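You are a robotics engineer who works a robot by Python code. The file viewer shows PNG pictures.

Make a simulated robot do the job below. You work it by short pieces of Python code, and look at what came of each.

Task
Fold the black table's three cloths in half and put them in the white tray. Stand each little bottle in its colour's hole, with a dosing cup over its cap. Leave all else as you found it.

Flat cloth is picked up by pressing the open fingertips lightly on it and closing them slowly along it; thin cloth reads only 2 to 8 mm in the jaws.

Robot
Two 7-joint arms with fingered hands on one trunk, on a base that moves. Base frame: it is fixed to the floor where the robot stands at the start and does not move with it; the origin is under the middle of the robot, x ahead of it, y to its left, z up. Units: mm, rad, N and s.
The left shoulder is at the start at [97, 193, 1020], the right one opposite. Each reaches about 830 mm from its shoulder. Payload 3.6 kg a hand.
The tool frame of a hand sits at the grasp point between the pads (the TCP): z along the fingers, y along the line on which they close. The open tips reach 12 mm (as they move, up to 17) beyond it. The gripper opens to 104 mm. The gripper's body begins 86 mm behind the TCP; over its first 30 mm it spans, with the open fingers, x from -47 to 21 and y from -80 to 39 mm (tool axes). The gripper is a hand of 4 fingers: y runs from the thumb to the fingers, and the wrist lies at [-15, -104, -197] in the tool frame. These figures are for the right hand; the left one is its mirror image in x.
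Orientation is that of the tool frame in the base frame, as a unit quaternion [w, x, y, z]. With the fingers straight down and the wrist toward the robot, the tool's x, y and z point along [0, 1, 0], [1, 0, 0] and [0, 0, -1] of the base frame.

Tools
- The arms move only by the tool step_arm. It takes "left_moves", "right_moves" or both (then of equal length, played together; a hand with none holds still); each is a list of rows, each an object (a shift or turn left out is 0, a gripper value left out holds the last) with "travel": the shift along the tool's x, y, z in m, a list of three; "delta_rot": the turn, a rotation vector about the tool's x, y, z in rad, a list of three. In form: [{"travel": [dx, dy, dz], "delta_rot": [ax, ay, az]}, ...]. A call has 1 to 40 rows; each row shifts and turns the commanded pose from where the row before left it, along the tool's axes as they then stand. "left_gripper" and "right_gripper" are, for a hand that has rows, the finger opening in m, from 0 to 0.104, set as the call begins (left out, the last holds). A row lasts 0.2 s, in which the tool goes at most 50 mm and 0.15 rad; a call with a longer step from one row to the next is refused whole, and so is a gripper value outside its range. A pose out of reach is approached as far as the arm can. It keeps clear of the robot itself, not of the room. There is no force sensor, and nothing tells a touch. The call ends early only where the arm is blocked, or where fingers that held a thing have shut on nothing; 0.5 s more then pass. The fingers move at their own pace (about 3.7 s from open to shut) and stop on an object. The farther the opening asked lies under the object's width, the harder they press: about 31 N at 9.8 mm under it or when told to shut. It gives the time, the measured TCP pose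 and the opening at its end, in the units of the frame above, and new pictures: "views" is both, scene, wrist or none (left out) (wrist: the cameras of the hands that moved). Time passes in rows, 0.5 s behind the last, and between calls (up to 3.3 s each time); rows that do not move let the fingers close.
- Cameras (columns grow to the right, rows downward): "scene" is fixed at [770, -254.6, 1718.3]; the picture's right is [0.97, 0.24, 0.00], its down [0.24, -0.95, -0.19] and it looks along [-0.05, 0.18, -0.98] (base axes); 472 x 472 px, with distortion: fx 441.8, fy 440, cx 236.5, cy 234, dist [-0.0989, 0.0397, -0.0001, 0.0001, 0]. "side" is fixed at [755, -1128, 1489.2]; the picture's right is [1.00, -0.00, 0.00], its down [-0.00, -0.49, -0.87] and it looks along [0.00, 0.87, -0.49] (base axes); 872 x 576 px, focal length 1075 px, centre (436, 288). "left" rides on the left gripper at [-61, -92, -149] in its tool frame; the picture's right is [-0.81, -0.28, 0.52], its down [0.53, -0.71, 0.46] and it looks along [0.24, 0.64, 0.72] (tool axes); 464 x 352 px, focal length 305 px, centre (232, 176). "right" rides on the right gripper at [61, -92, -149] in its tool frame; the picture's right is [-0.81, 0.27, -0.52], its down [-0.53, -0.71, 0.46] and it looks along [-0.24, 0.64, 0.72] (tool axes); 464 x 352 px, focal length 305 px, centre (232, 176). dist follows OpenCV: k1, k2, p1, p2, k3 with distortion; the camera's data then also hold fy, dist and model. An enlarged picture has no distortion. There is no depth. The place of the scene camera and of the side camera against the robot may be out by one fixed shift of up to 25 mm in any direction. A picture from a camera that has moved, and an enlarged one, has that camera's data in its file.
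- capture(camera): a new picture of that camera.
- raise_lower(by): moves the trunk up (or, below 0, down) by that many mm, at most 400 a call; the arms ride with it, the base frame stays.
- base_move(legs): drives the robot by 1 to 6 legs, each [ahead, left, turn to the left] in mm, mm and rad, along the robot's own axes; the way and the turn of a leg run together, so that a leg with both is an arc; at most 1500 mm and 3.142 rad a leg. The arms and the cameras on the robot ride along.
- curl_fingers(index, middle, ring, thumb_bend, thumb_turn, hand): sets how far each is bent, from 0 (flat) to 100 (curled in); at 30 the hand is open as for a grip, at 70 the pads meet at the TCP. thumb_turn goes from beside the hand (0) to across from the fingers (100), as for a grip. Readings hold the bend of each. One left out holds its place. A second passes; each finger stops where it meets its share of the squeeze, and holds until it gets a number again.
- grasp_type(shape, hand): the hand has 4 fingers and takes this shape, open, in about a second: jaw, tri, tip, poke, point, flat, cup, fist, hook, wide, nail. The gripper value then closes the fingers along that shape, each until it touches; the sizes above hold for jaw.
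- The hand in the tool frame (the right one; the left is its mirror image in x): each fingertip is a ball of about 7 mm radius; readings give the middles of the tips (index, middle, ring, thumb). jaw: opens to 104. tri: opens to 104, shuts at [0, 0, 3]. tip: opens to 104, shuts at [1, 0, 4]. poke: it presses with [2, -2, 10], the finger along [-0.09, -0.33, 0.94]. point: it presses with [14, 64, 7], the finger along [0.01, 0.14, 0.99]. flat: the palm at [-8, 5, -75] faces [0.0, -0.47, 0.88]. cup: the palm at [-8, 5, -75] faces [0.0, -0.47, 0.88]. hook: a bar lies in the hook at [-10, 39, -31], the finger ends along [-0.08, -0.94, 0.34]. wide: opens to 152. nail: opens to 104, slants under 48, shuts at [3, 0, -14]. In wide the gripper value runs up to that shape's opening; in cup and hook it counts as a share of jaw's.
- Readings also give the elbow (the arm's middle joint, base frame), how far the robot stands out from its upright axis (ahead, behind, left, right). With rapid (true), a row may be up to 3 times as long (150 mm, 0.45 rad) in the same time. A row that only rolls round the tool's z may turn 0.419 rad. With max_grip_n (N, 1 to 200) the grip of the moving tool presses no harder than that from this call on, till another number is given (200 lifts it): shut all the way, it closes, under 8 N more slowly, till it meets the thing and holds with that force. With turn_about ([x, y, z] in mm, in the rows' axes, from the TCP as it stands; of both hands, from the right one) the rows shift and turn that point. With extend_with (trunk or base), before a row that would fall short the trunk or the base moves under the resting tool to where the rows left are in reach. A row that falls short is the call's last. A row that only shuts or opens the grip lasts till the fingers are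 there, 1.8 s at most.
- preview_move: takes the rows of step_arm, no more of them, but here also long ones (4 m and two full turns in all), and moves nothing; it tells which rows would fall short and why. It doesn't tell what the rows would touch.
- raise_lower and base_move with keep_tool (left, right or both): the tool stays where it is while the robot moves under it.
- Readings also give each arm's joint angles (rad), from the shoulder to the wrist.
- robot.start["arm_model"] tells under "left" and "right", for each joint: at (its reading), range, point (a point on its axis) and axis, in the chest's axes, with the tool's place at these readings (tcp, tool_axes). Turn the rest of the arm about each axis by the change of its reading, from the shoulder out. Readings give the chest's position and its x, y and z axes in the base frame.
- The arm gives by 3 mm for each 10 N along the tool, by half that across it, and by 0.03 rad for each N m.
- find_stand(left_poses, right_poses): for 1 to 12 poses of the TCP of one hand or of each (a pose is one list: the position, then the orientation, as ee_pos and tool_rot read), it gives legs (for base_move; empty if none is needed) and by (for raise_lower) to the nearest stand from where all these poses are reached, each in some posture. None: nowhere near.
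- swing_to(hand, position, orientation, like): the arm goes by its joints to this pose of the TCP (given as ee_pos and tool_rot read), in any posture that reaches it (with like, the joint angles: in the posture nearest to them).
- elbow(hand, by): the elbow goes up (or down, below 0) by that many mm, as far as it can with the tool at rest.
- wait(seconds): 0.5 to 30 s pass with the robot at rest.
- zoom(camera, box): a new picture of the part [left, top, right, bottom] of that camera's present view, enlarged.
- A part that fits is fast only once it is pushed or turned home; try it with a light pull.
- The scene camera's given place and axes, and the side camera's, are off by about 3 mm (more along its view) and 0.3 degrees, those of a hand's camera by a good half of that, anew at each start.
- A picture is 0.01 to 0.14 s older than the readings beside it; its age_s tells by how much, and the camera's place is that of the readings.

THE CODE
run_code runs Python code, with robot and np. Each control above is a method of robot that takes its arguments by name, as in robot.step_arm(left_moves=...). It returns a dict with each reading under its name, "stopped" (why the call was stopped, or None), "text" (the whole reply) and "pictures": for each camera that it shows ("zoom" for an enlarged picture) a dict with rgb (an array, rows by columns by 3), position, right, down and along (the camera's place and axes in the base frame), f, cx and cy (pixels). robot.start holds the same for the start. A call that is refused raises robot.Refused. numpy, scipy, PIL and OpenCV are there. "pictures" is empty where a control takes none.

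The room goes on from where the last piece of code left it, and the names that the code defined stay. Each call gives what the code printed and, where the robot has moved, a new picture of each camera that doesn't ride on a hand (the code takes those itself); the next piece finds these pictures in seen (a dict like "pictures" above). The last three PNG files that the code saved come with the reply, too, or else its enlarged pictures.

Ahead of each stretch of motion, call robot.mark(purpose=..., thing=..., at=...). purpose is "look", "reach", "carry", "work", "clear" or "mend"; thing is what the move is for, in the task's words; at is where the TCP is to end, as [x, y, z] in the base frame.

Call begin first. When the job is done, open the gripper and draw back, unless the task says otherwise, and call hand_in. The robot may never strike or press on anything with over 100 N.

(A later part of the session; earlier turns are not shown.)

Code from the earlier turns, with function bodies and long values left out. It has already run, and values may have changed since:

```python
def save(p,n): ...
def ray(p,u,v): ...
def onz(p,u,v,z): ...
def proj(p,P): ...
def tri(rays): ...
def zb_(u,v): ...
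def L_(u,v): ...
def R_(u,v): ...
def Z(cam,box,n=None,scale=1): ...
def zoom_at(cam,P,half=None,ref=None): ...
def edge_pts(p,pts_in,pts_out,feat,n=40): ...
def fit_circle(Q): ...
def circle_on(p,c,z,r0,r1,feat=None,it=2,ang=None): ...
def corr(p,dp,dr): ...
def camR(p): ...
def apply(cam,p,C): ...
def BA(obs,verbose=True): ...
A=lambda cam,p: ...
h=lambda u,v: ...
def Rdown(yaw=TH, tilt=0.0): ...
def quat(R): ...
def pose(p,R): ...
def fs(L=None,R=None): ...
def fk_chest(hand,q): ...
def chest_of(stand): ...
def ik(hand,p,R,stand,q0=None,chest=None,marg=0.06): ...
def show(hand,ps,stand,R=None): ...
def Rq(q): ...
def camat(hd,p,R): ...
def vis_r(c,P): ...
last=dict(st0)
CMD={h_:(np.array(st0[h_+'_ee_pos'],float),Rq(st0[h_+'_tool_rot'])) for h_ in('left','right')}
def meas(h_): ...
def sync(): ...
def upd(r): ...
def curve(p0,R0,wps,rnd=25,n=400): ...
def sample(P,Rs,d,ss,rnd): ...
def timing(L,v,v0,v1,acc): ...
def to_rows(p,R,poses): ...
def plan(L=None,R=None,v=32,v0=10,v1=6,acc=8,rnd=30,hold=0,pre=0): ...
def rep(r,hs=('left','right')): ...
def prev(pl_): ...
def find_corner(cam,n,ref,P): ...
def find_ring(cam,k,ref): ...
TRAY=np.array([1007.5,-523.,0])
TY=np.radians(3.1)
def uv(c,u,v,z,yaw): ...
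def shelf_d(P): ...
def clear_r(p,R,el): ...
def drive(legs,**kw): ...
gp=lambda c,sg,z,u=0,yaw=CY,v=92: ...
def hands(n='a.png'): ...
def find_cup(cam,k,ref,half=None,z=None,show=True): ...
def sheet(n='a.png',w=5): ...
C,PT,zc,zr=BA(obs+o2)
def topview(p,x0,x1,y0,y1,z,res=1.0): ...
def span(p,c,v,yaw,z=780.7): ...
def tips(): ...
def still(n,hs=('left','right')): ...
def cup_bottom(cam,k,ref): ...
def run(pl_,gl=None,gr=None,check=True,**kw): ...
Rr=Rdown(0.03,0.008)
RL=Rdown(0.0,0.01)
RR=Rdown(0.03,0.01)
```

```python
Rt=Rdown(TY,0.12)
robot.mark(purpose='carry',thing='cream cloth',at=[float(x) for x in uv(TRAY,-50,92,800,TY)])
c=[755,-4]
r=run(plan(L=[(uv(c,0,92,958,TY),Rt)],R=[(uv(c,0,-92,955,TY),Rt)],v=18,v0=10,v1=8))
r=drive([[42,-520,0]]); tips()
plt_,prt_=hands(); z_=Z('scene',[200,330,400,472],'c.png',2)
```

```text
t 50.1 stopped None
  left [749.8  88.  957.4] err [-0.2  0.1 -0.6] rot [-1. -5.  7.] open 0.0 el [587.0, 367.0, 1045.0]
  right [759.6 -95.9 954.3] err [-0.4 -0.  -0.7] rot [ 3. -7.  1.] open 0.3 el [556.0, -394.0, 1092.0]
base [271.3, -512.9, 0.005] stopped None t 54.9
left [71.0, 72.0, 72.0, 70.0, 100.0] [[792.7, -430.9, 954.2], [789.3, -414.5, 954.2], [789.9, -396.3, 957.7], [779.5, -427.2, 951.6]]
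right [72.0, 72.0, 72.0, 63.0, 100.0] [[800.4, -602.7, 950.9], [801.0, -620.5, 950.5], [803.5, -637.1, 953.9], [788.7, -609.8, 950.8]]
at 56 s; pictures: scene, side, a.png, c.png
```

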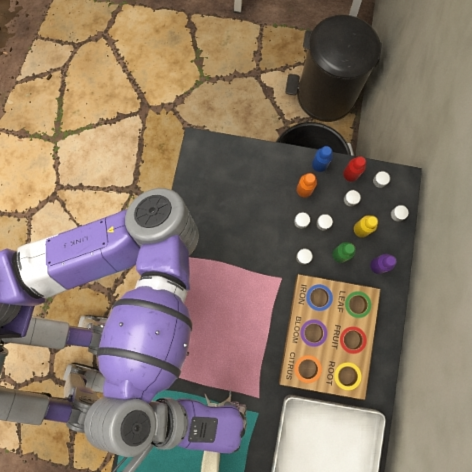

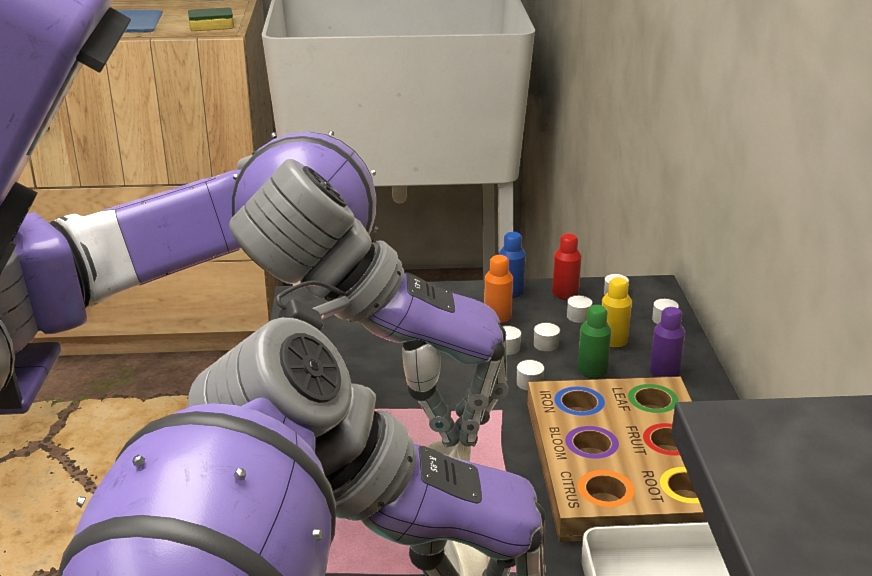

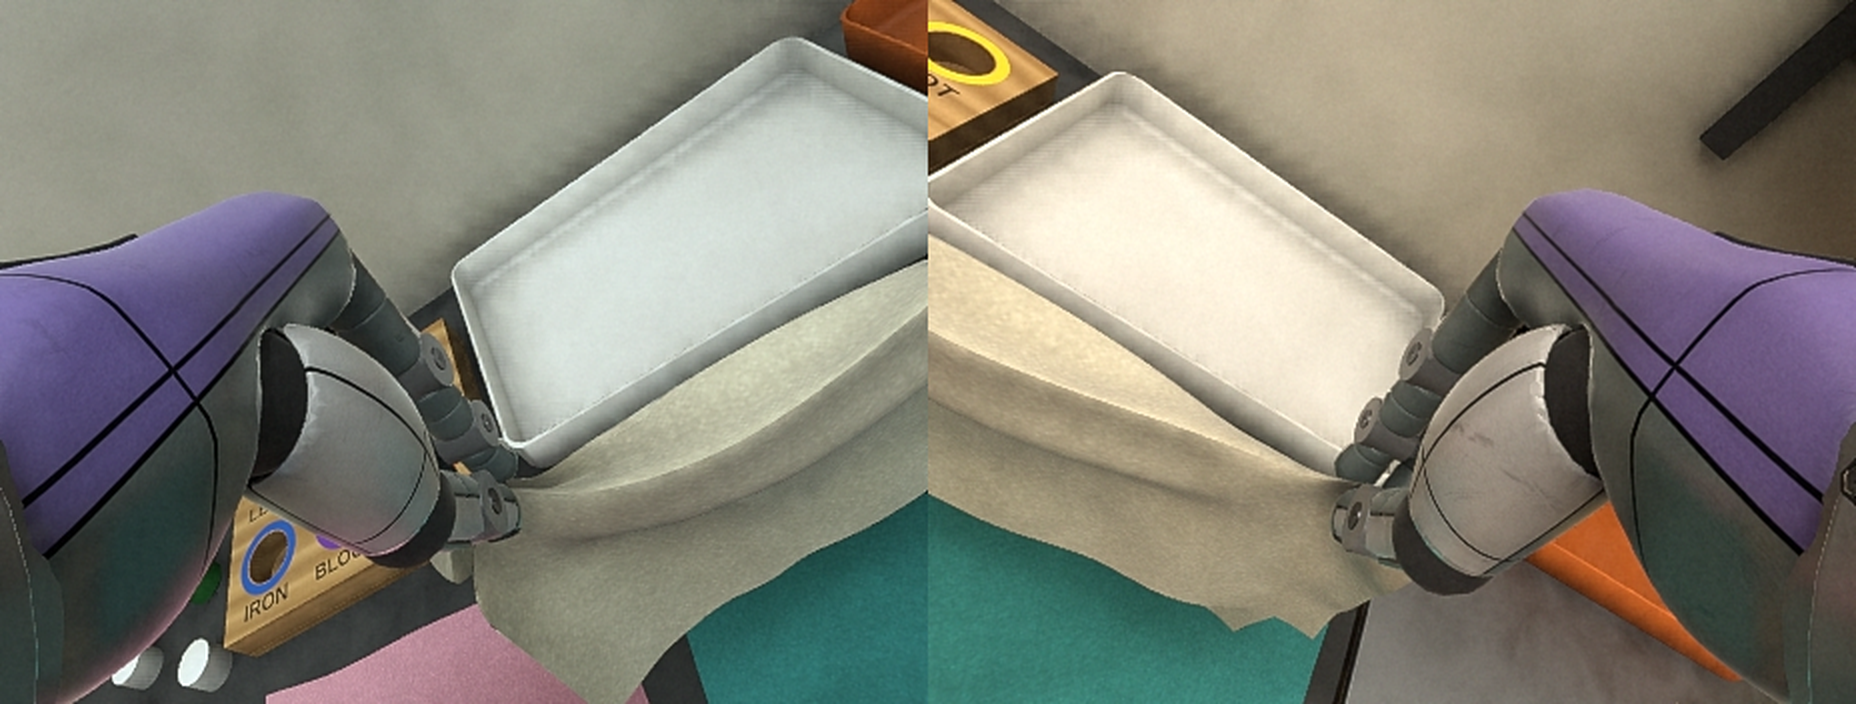

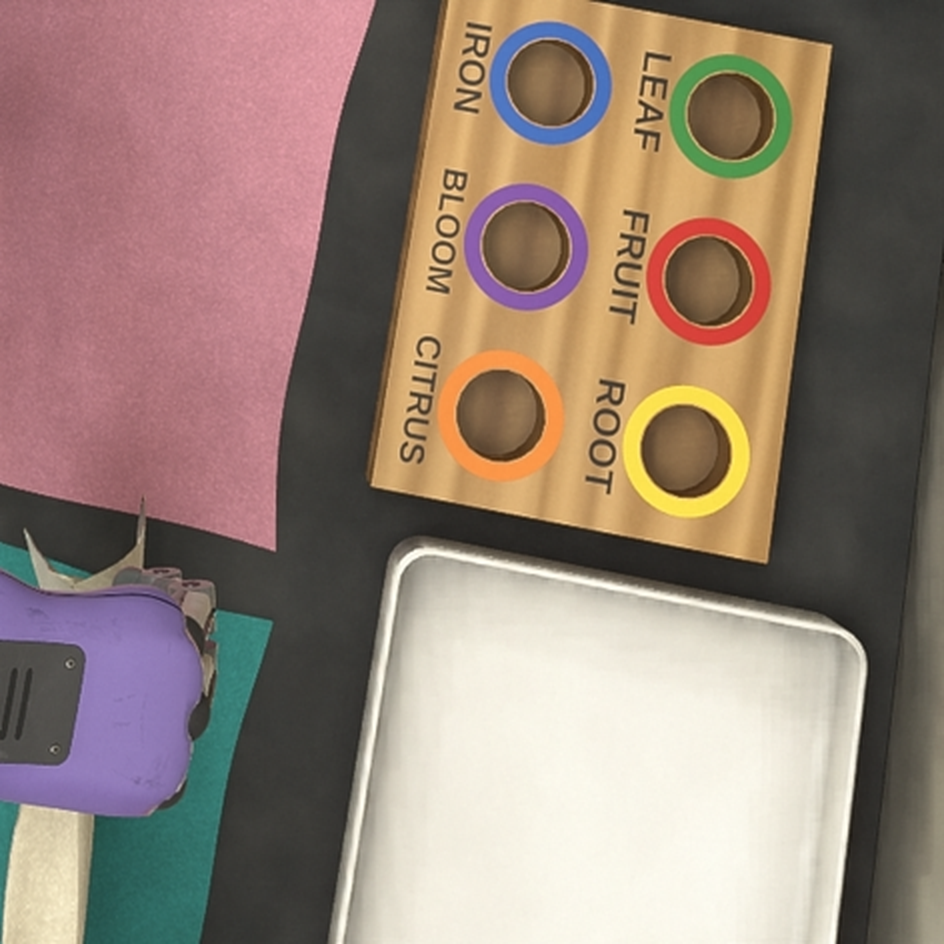

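```python
La=A('left',plt_);Ra=A('right',prt_)
def loc(P,c=TRAY,yaw=TY): d=np.array(P[:2])-np.array(c[:2]); return np.array([d[0]*np.cos(yaw)+d[1]*np.sin(yaw),-d[0]*np.sin(yaw)+d[1]*np.cos(yaw)])
for n,px in [('far',(480,248)),('far',(770,44)),('right',(820,44)),('right',(920,92)),('near',(560,426)),('near',(920,213)),('left',(460,300)),('left',(497,420))]: print('L',n,loc(onz(La,*h(*px),813.5)))
for n,px in [('far',(1140,79)),('far',(1425,281)),('left',(1100,78)),('left',(940,174)),('near',(940,205)),('near',(1320,452))]: print('R',n,loc(onz(Ra,*h(px[0]-928,px[1]),813.5)))
o=find_ring('left','blue',plt_)
print('teal right edge',onz(Ra,*h(1325-928,630),780.7),onz(Ra,*h(1303-928,700),780.7),'table edge',onz(Ra,*h(1365-928,605),779.6))
def pair(c,u,z,tilt,yaw=TY,v=92,dz=0): R=Rdown(yaw,tilt); return (uv(c,u,v,z+dz,yaw),R),(uv(c,u,-v,z,yaw),R)
def both(lst,**kw): return plan(L=[x[0] for x in lst],R=[x[1] for x in lst],**kw)
def shelf_check(P_):
    st=np.array(last['robot x, y, heading'])*1.0; q=np.array(last['right_joint angles']); m=1e9
    for p,R in P_['right'][::2]:
        q,e,el=ik('right',p,R,st,q); m=min(m,clear_r(p,R,el))
    return m
P_=both([pair(TRAY,-70,957,0.36),pair(TRAY,72,930,0.38)],v=32,v1=8,rnd=50); prev(P_); print(len(P_['left']),shelf_check(P_))
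```

```text
L far [ 98.6 119.6]
L far [ 101.3 -135.2]
L right [  67.1 -150.3]
L right [ -24.  -149.6]
L near [-99.6 115.8]
L near [-97.5 -95. ]
L left [ 55.2 150.3]
L left [-70.6 151.8]
R far [100.5 137.3]
R far [  99.4 -125.6]
R left [ 72.7 152.2]
R left [-78.3 149.6]
R near [-95.6 136.3]
R near [-107.4  -94.2]
left blue [ 1.   0.9 -0. ] 27.06 0.03
teal right edge [ 833.2 -675.1  780.7] [ 797.6 -676.4  780.7] table edge [ 857.8 -693.7  779.6]
every row is in reach
left fingertips at the last pose, as now bent (base frame): [[1076.0, -432.0, 927.0], [1073.0, -415.0, 927.0], [1073.0, -398.0, 930.0], [1065.0, -428.0, 922.0]]
right fingertips at the last pose, as now bent (base frame): [[1083.0, -604.0, 927.0], [1083.0, -621.0, 927.0], [1085.0, -638.0, 930.0], [1071.0, -610.0, 923.0]]
12 93.41446019685192
at 56 s; pictures: scene, side, 239_zoom.png
```

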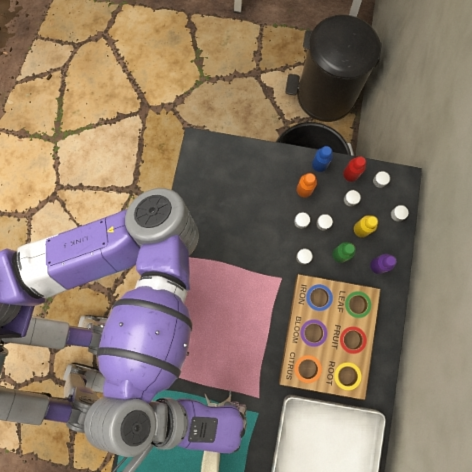

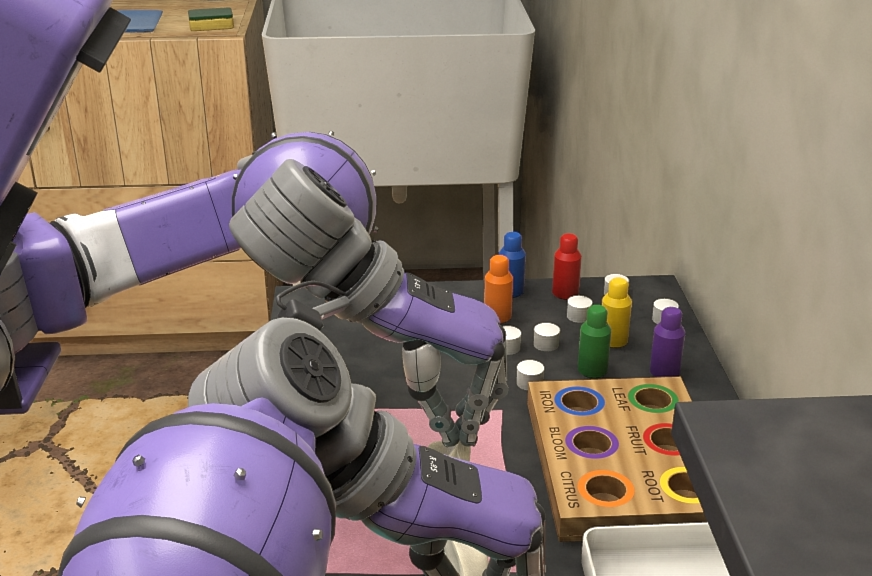

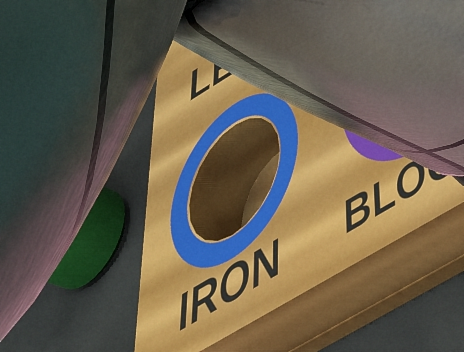

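```python
P_=both([pair(TRAY,-70,957,0.42),pair(TRAY,68,932,0.5)],v=32,v1=7,rnd=50); print(len(P_['left']),shelf_check(P_))
r=run(P_); print(clear_r(*meas('right'),np.array(last['right_elbow'])))
hands(); z_=Z('scene',[260,340,440,472],'c.png',2)
```

```text
12 110.78130560573817
t 58.4 stopped None
  left [1070.4 -426.1  932.2] err [-0.   1.4  0.2] rot [-4.  2.  6.] open 0.0 el [669.0, -233.0, 1010.0]
  right [1079.7 -609.9  932.4] err [-0.7  1.3  0.4] rot [-1.  1.  1.] open 0.3 el [665.0, -811.0, 1040.0]
113.99135384286068
at 59 s; pictures: scene, side, a.png, c.png
```

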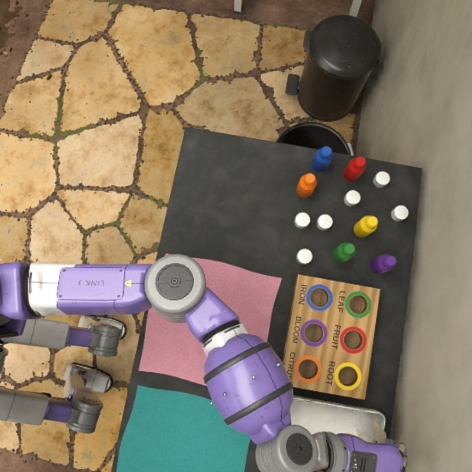

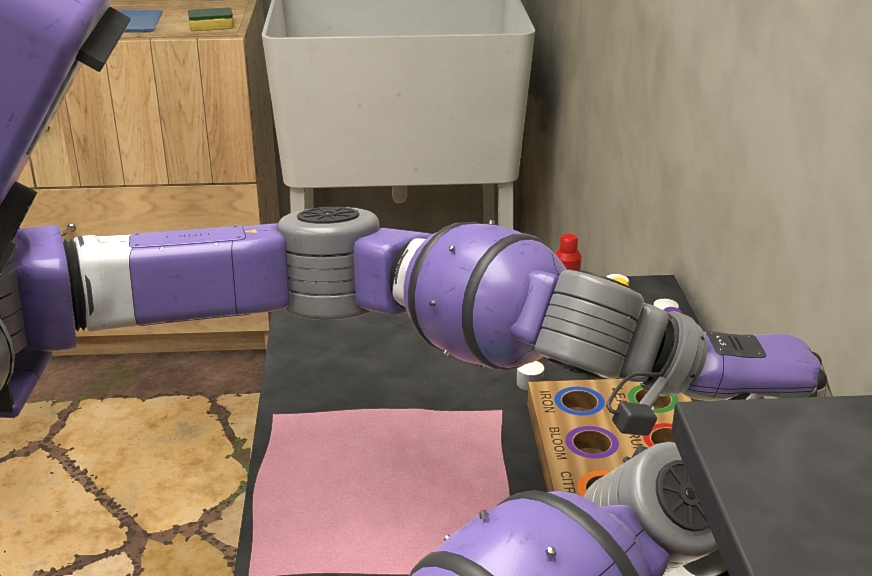

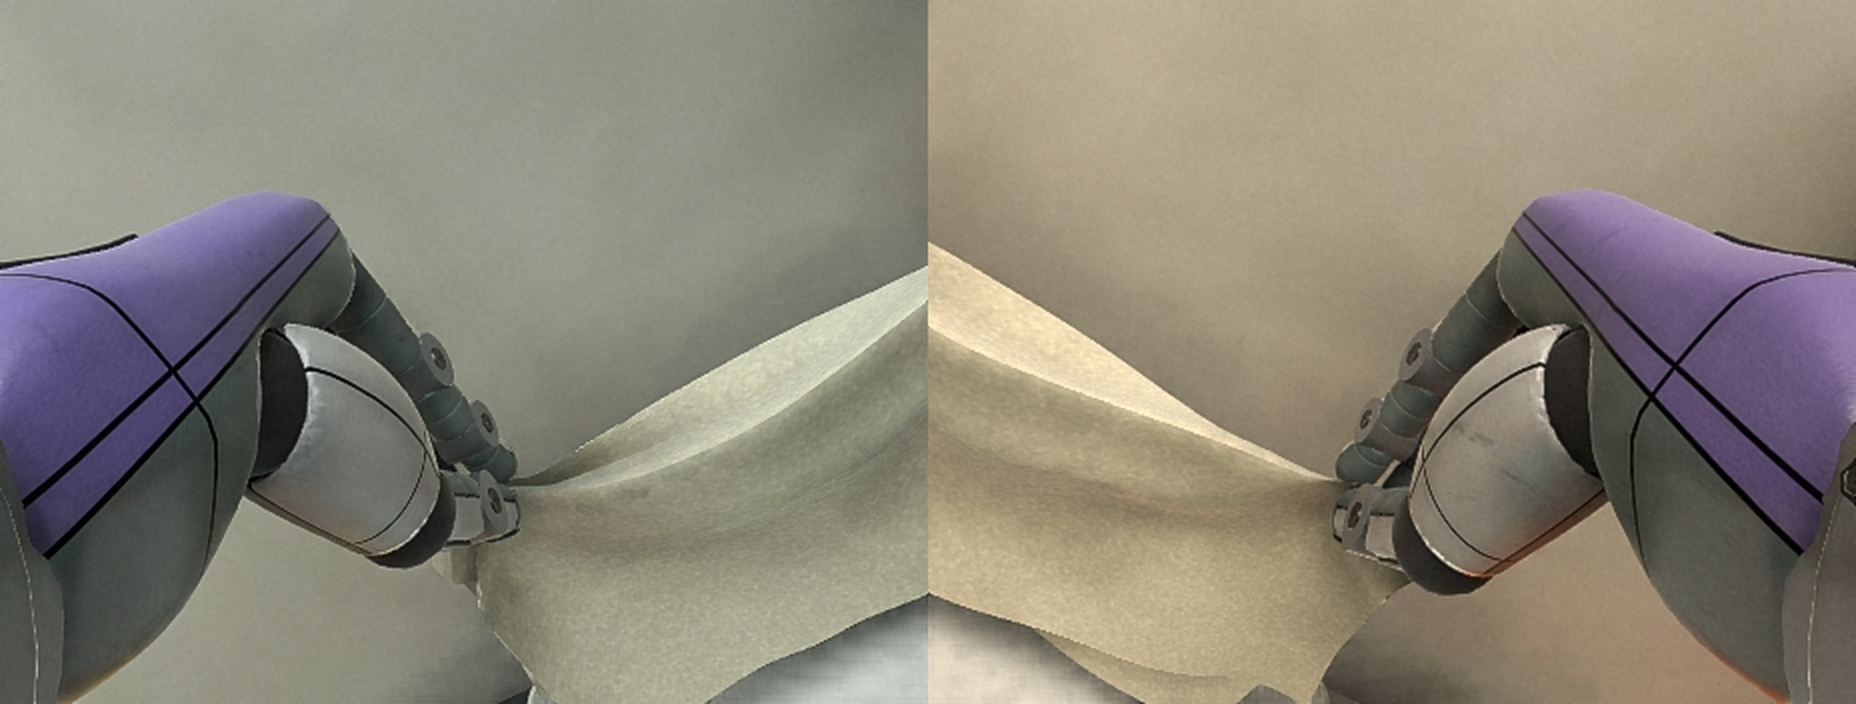

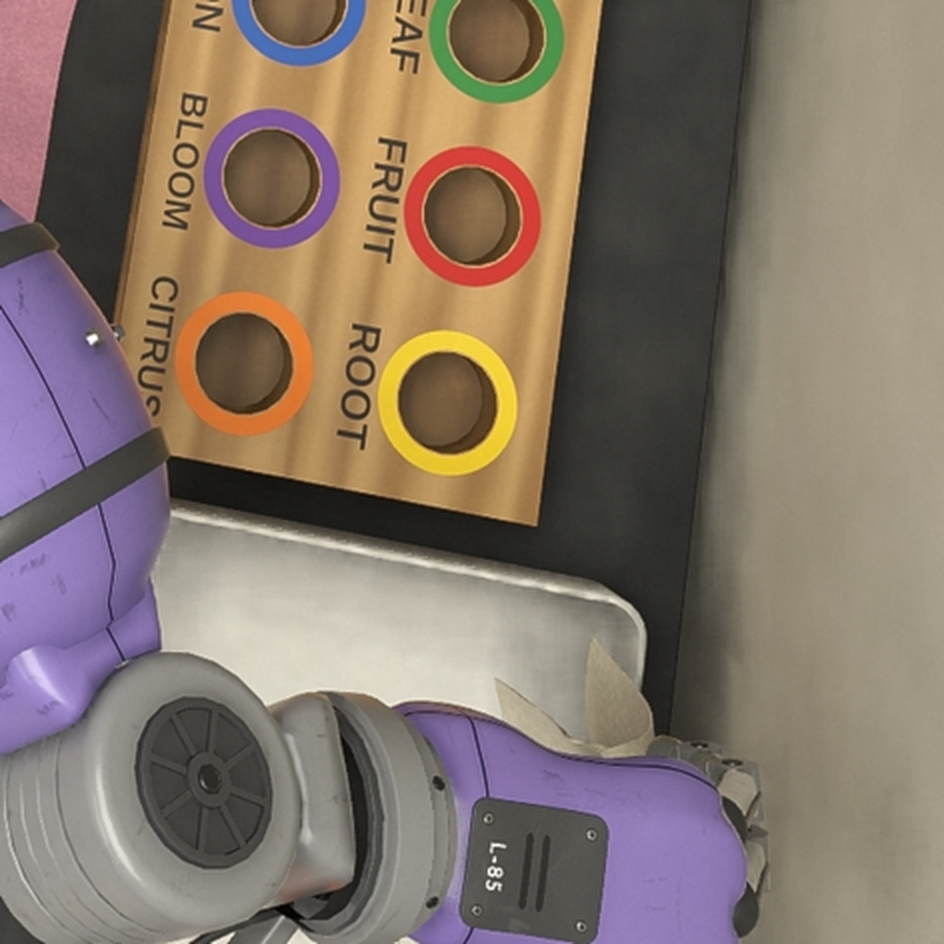

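```python
P_=both([pair(TRAY,52,908,0.47),pair(TRAY,22,898,0.42),pair(TRAY,-17,868,0.34),pair(TRAY,-43,832,0.26),pair(TRAY,-54,802,0.2)],v=15,v0=8,v1=4,acc=4,rnd=15); print(len(P_['left']))
r=run(P_); tips()
hands(); z_=Z('scene',[260,340,440,472],'c.png',2)
```

```text
15
t 62.6 stopped None
  left [ 948.9 -433.3  803.9] err [0.3 0.8 1.9] rot [-1. -6.  3.] open 0.0 el [645.0, -185.0, 965.0]
  right [ 958.2 -616.9  801.8] err [-0.4  0.9 -0.2] rot [-4. -0. -0.] open 0.3 el [640.0, -865.0, 1006.0]
left [71.0, 72.0, 72.0, 70.0, 100.0] [[950.2, -439.3, 800.8], [946.9, -422.9, 800.6], [947.4, -404.7, 804.3], [937.3, -435.5, 797.2]]
right [72.0, 72.0, 72.0, 63.0, 100.0] [[956.3, -610.4, 798.2], [956.8, -628.2, 798.0], [959.0, -644.8, 801.6], [943.5, -617.1, 797.2]]
at 63 s; pictures: scene, side, a.png, c.png
```

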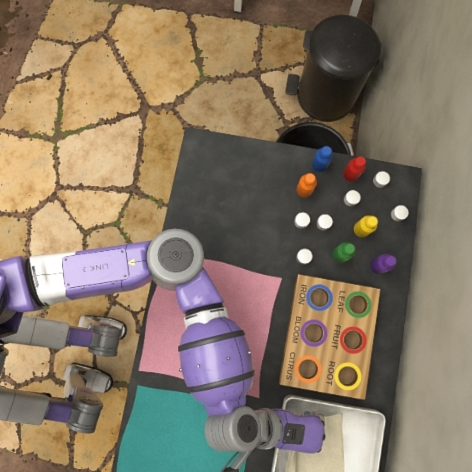

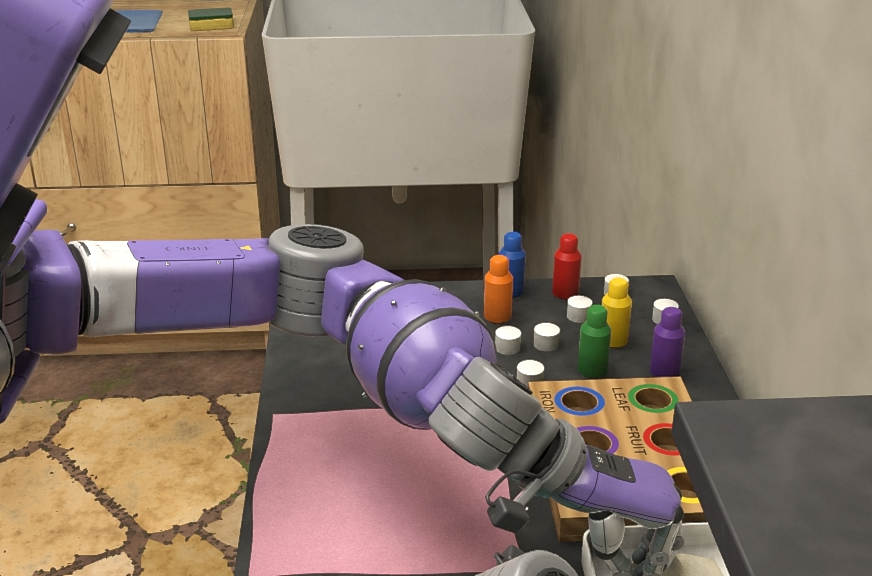

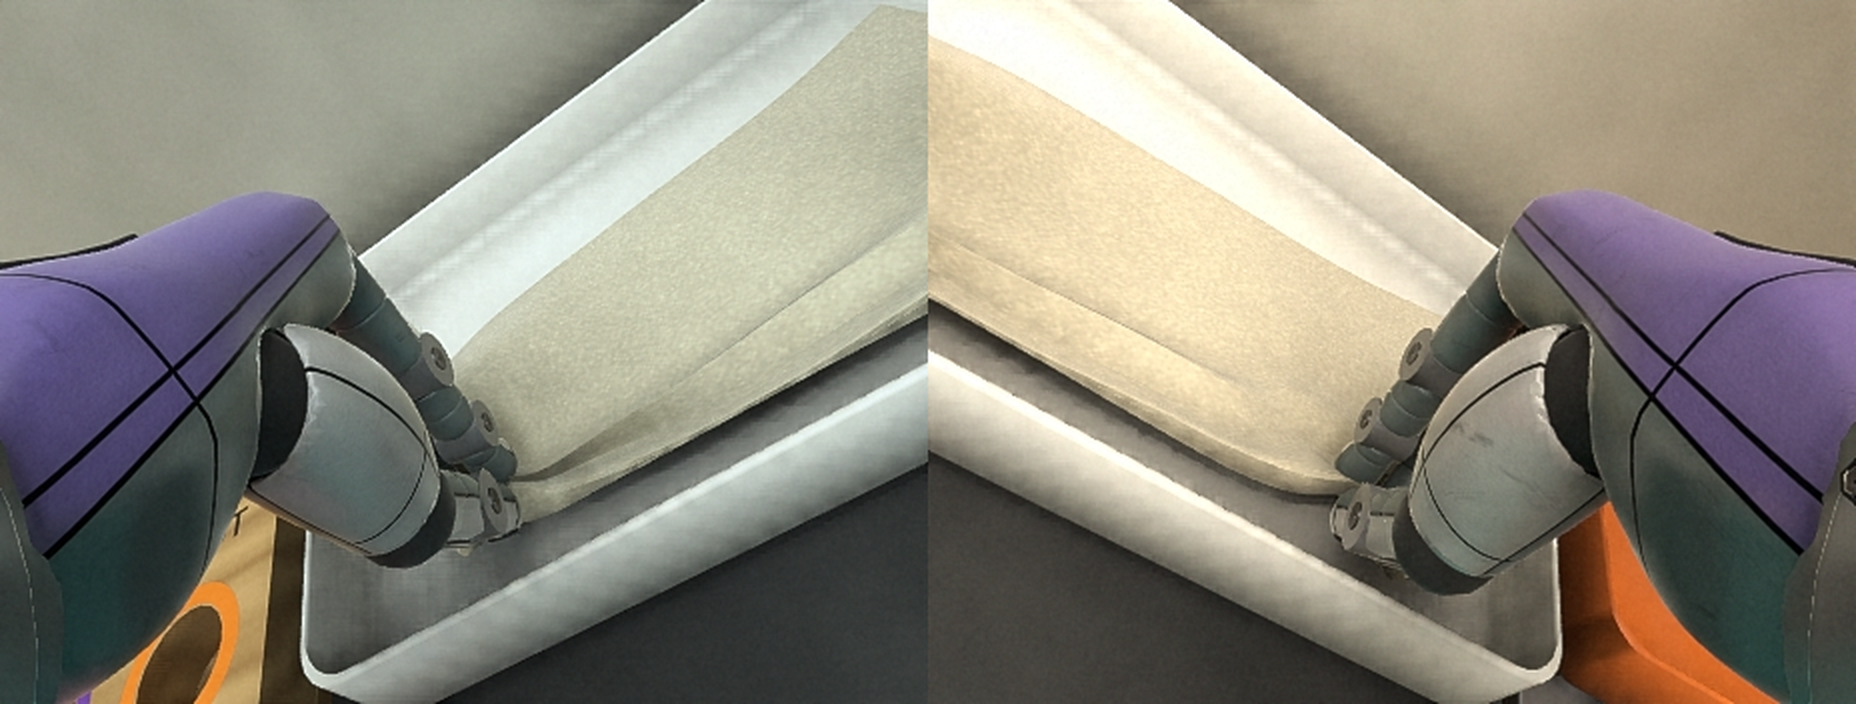

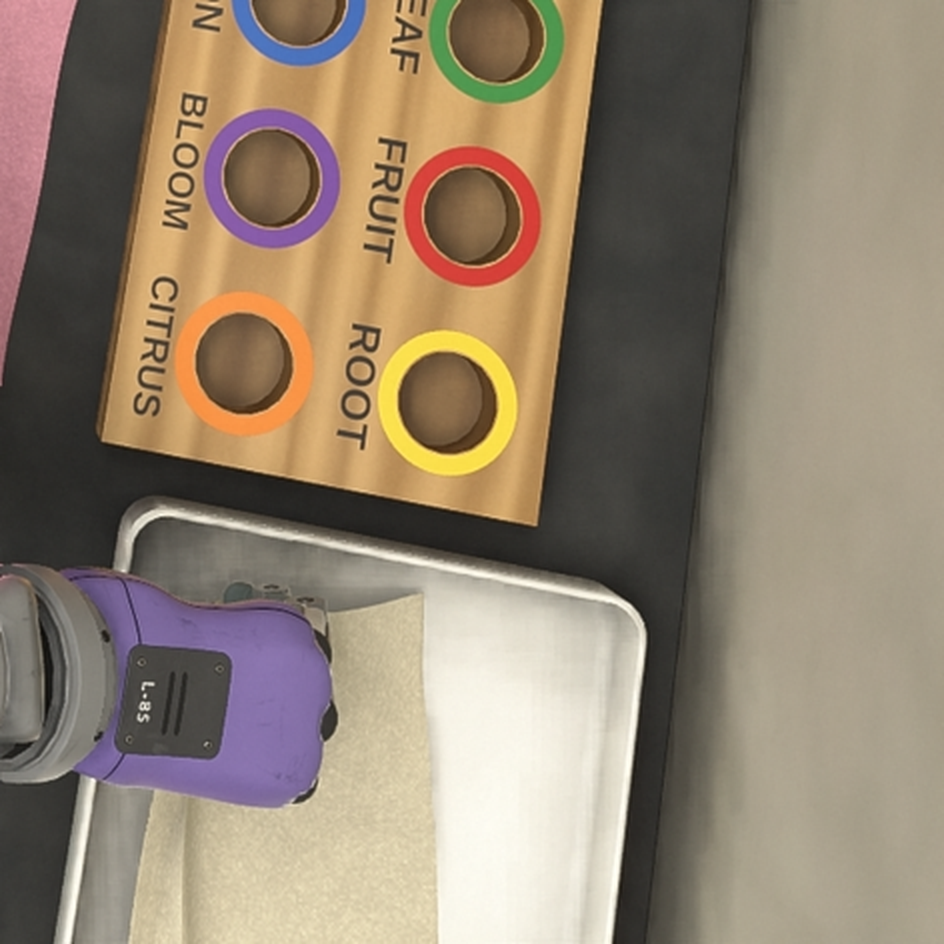

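```python
robot.mark(purpose='clear',thing='cream cloth',at=[float(x) for x in uv(TRAY,-150,92,880,TY)])
P_=both([pair(TRAY,-54,805,0.2),pair(TRAY,-58,850,0.17),pair(TRAY,-150,875,0.1)],v=24,v0=3,v1=10,acc=6,rnd=20,pre=1)
r=run(P_,gl=20,gr=20)
pl6,pr6=hands(); z_=Z('scene',[260,360,400,472],'c.png',2)
```

```text
t 66.0 stopped None
  left [ 852.9 -437.9  875.6] err [0.2 1.3 0.6] rot [-4. -3.  2.] open 21.1 el [637.0, -161.0, 999.0]
  right [ 862.2 -622.1  875.5] err [-0.5  0.9  0.5] rot [ 2. -0. -3.] open 18.6 el [613.0, -904.0, 1050.0]
at 66 s; pictures: scene, side, a.png, c.png
```

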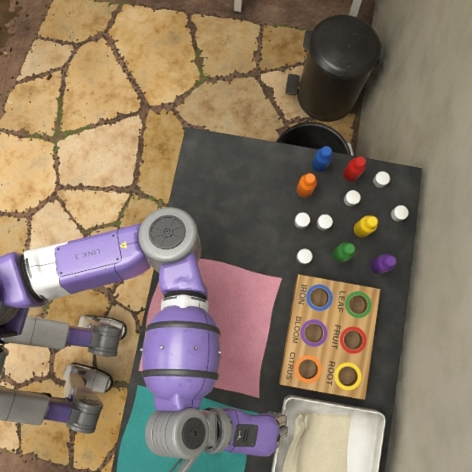

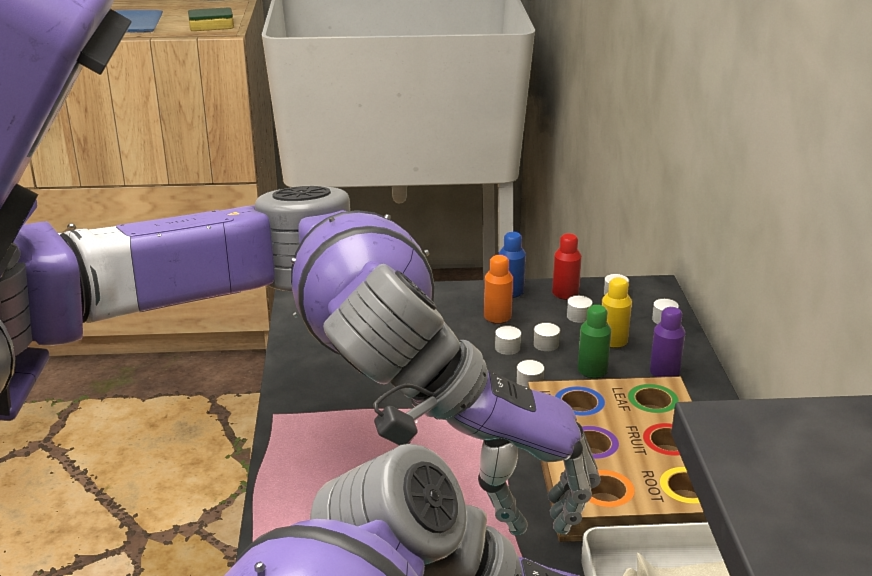

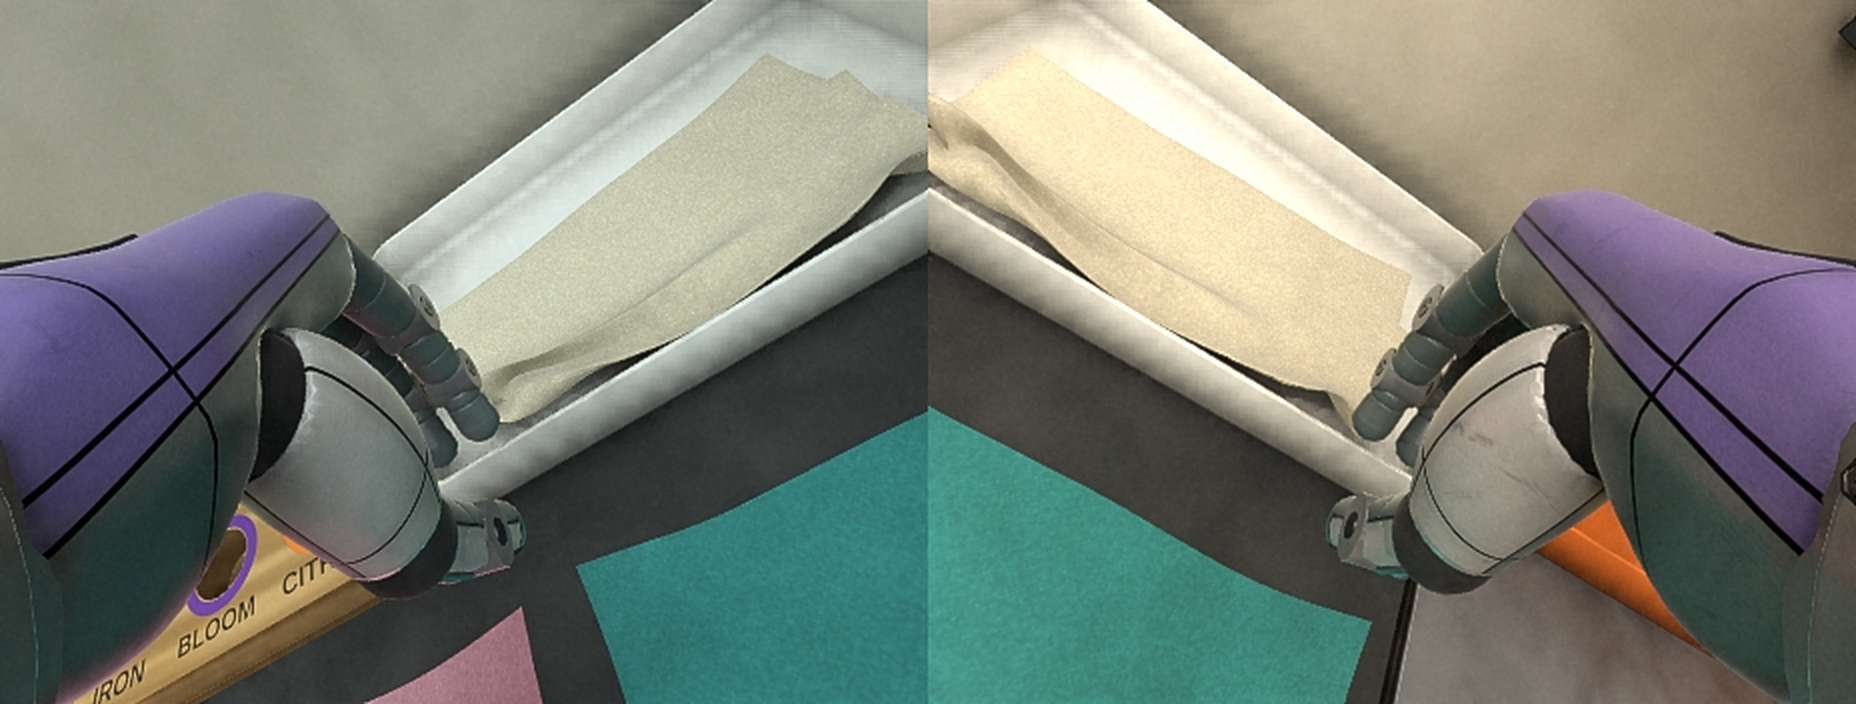

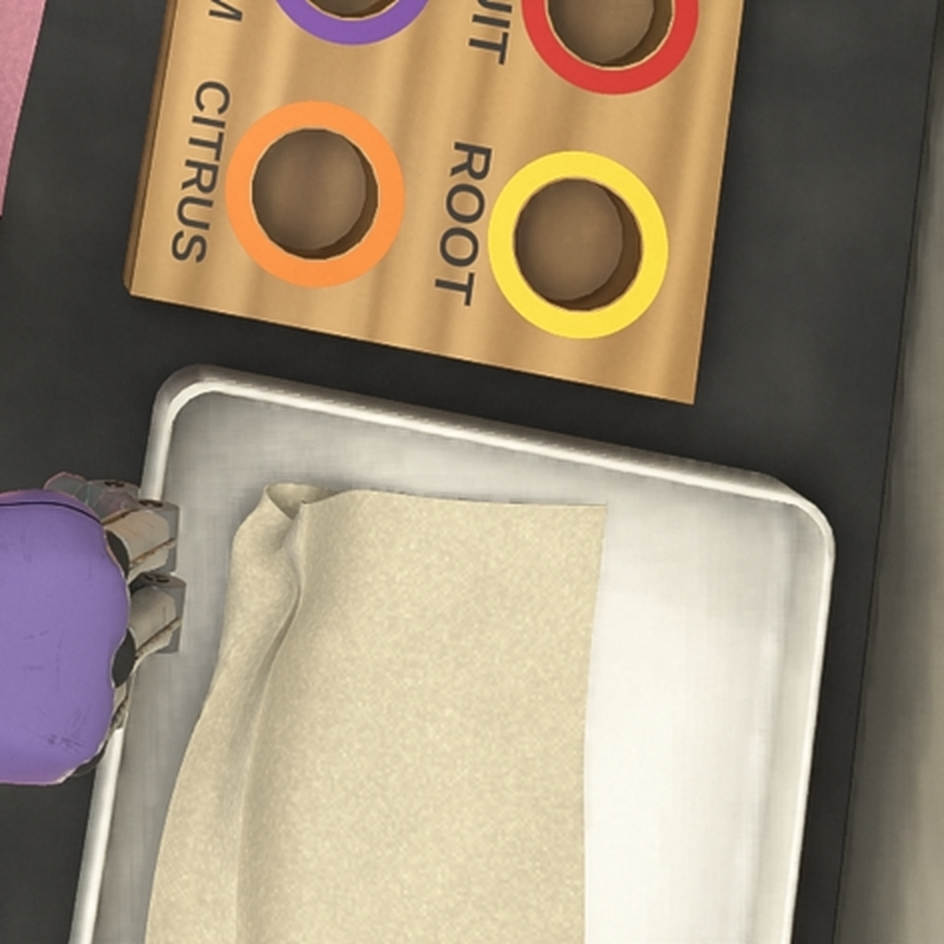

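```python
za=Z('scene',[290,395,368,472],'a.png',2); zb_l=Z('left',[340,0,464,94],'b.png',2); zb_r=Z('right',[0,0,124,94],'c.png',2)
La=A('left',pl6);Ra=A('right',pr6)
print('top R corner',loc(onz(La,*h(768,54),786)),loc(onz(Ra,*h(1410-928,274),786)),'low R corner',loc(onz(La,*h(847,71),784)),'top L corner',loc(onz(Ra,*h(1030-928,50),786)))
print('teal FR',onz(Ra,*h(1370-928,623),780.7),'teal FL',onz(La,*h(577,566),780.7),PT['tFL'])
```

```text
top R corner [  64.8 -111.1] [  66.4 -110.1] low R corner [  16.7 -123.6] top L corner [ 36.2 129.8]
teal FR [ 865.9 -676.6  780.7] teal FL [ 857.3 -428.   780.7] [ 856.6 -428.   781.2]
at 66 s; pictures: a.png, b.png, c.png
```

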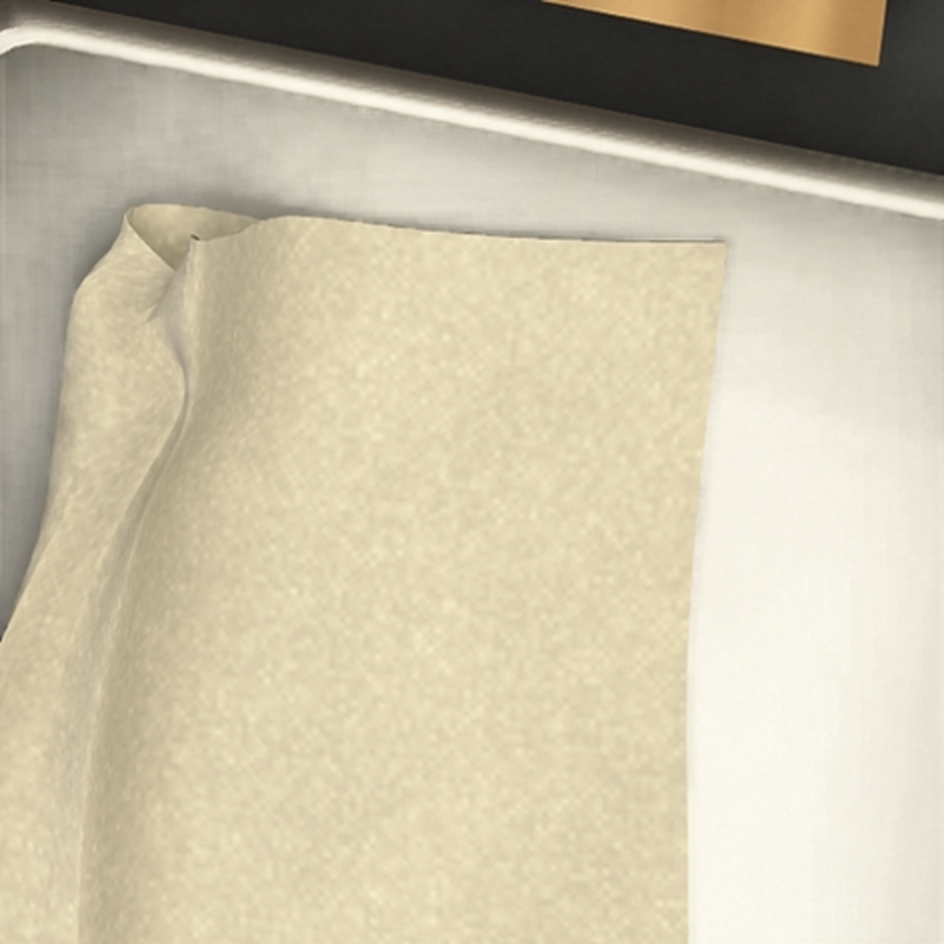

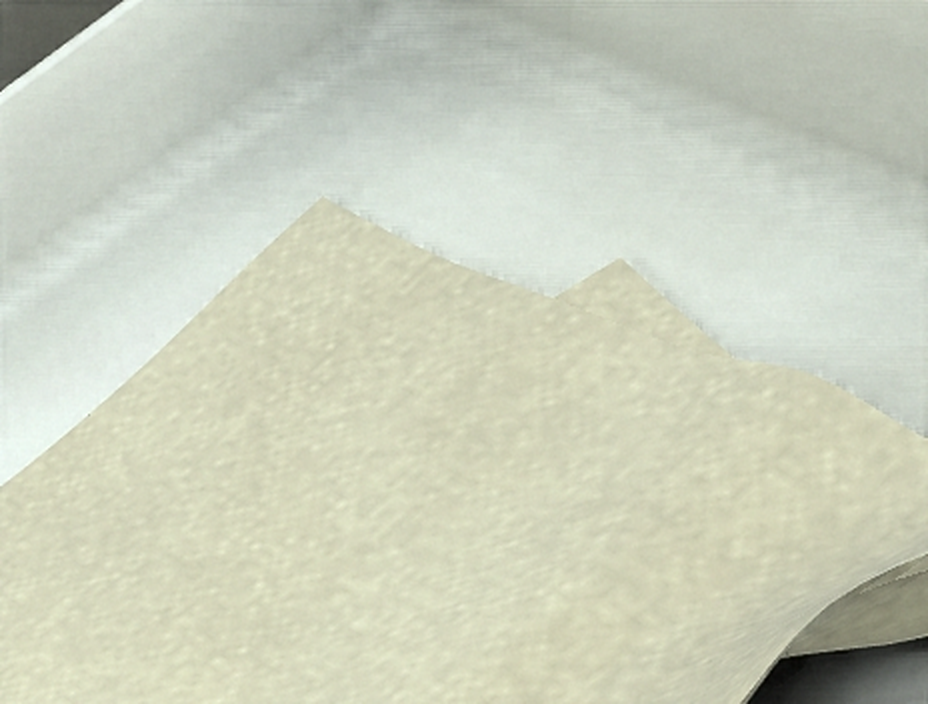

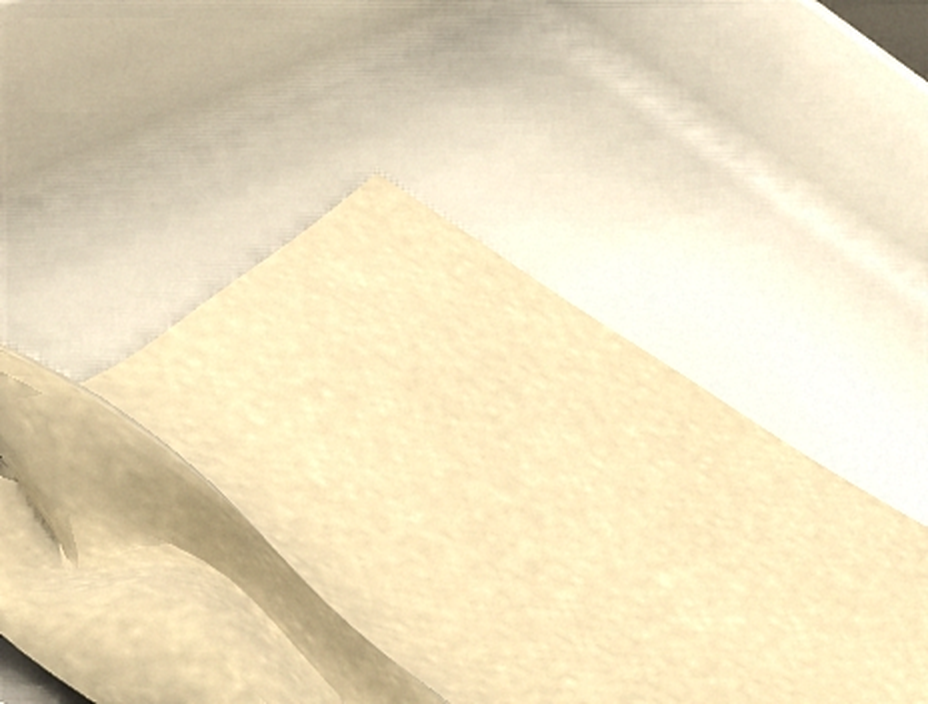

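```python
print('floor+cloth',tri([ray(La,*h(768,54)),ray(Ra,*h(1410-928,274))]),tri([ray(A('scene',za),*h(726,241)),ray(Ra,*h(1030-928,50))]))
print('fold R',tri([ray(La,*h(893,172)),ray(Ra,*h(1325-928,392))]))
Rp=Rdown(TY,0.2); tipP=np.array([2,-2,10.])
tgt=uv(TRAY,50,-88,786,TY)
robot.mark(purpose='mend',thing='cream cloth',at=[float(x) for x in tgt-Rp@tipP])
r=upd(robot.grasp_type(shape='poke',hand='right')); print(last['right_fingertips'],last['right_bend'])
P_=plan(R=[(uv(TRAY,30,-88,862,TY),Rp),(tgt+[0,0,8]-Rp@tipP,Rp)],v=32,v1=5,rnd=40)
r=run(P_); tips(); hands();
```

```text
floor+cloth (array([1072.1, -627.9,  790.9]), [0.4, 0.4]) (array([1040.4, -388.6,  782.6]), [0.5, 0.5])
fold R (array([ 940.3, -610.6,  801.9]), [0.2, 0.2])
[[-0.8, 12.2, 6.3], [-8.5, -4.9, -41.2], [-24.7, -6.9, -52.5], [37.7, 40.7, -31.0]] [61.0, 90.0, 94.0, 0.0, 7.0]
t 70.3 stopped None
  right [1062.2 -609.   805. ] err [-0.1  1.2  0.8] rot [-1.  3. -0.] open 0.0 el [674.0, -780.0, 1000.0]
left [63.0, 62.0, 62.0, 62.0, 100.0] [[870.4, -442.6, 873.1], [869.6, -425.7, 873.8], [868.6, -409.1, 877.3], [835.4, -438.4, 870.5]]
right [71.0, 93.0, 95.0, 100.0, 100.0] [[1062.5, -607.2, 801.7], [1050.0, -619.2, 850.3], [1045.6, -634.9, 857.5], [1051.0, -603.5, 844.8]]
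at 70 s; pictures: scene, side, a.png
```

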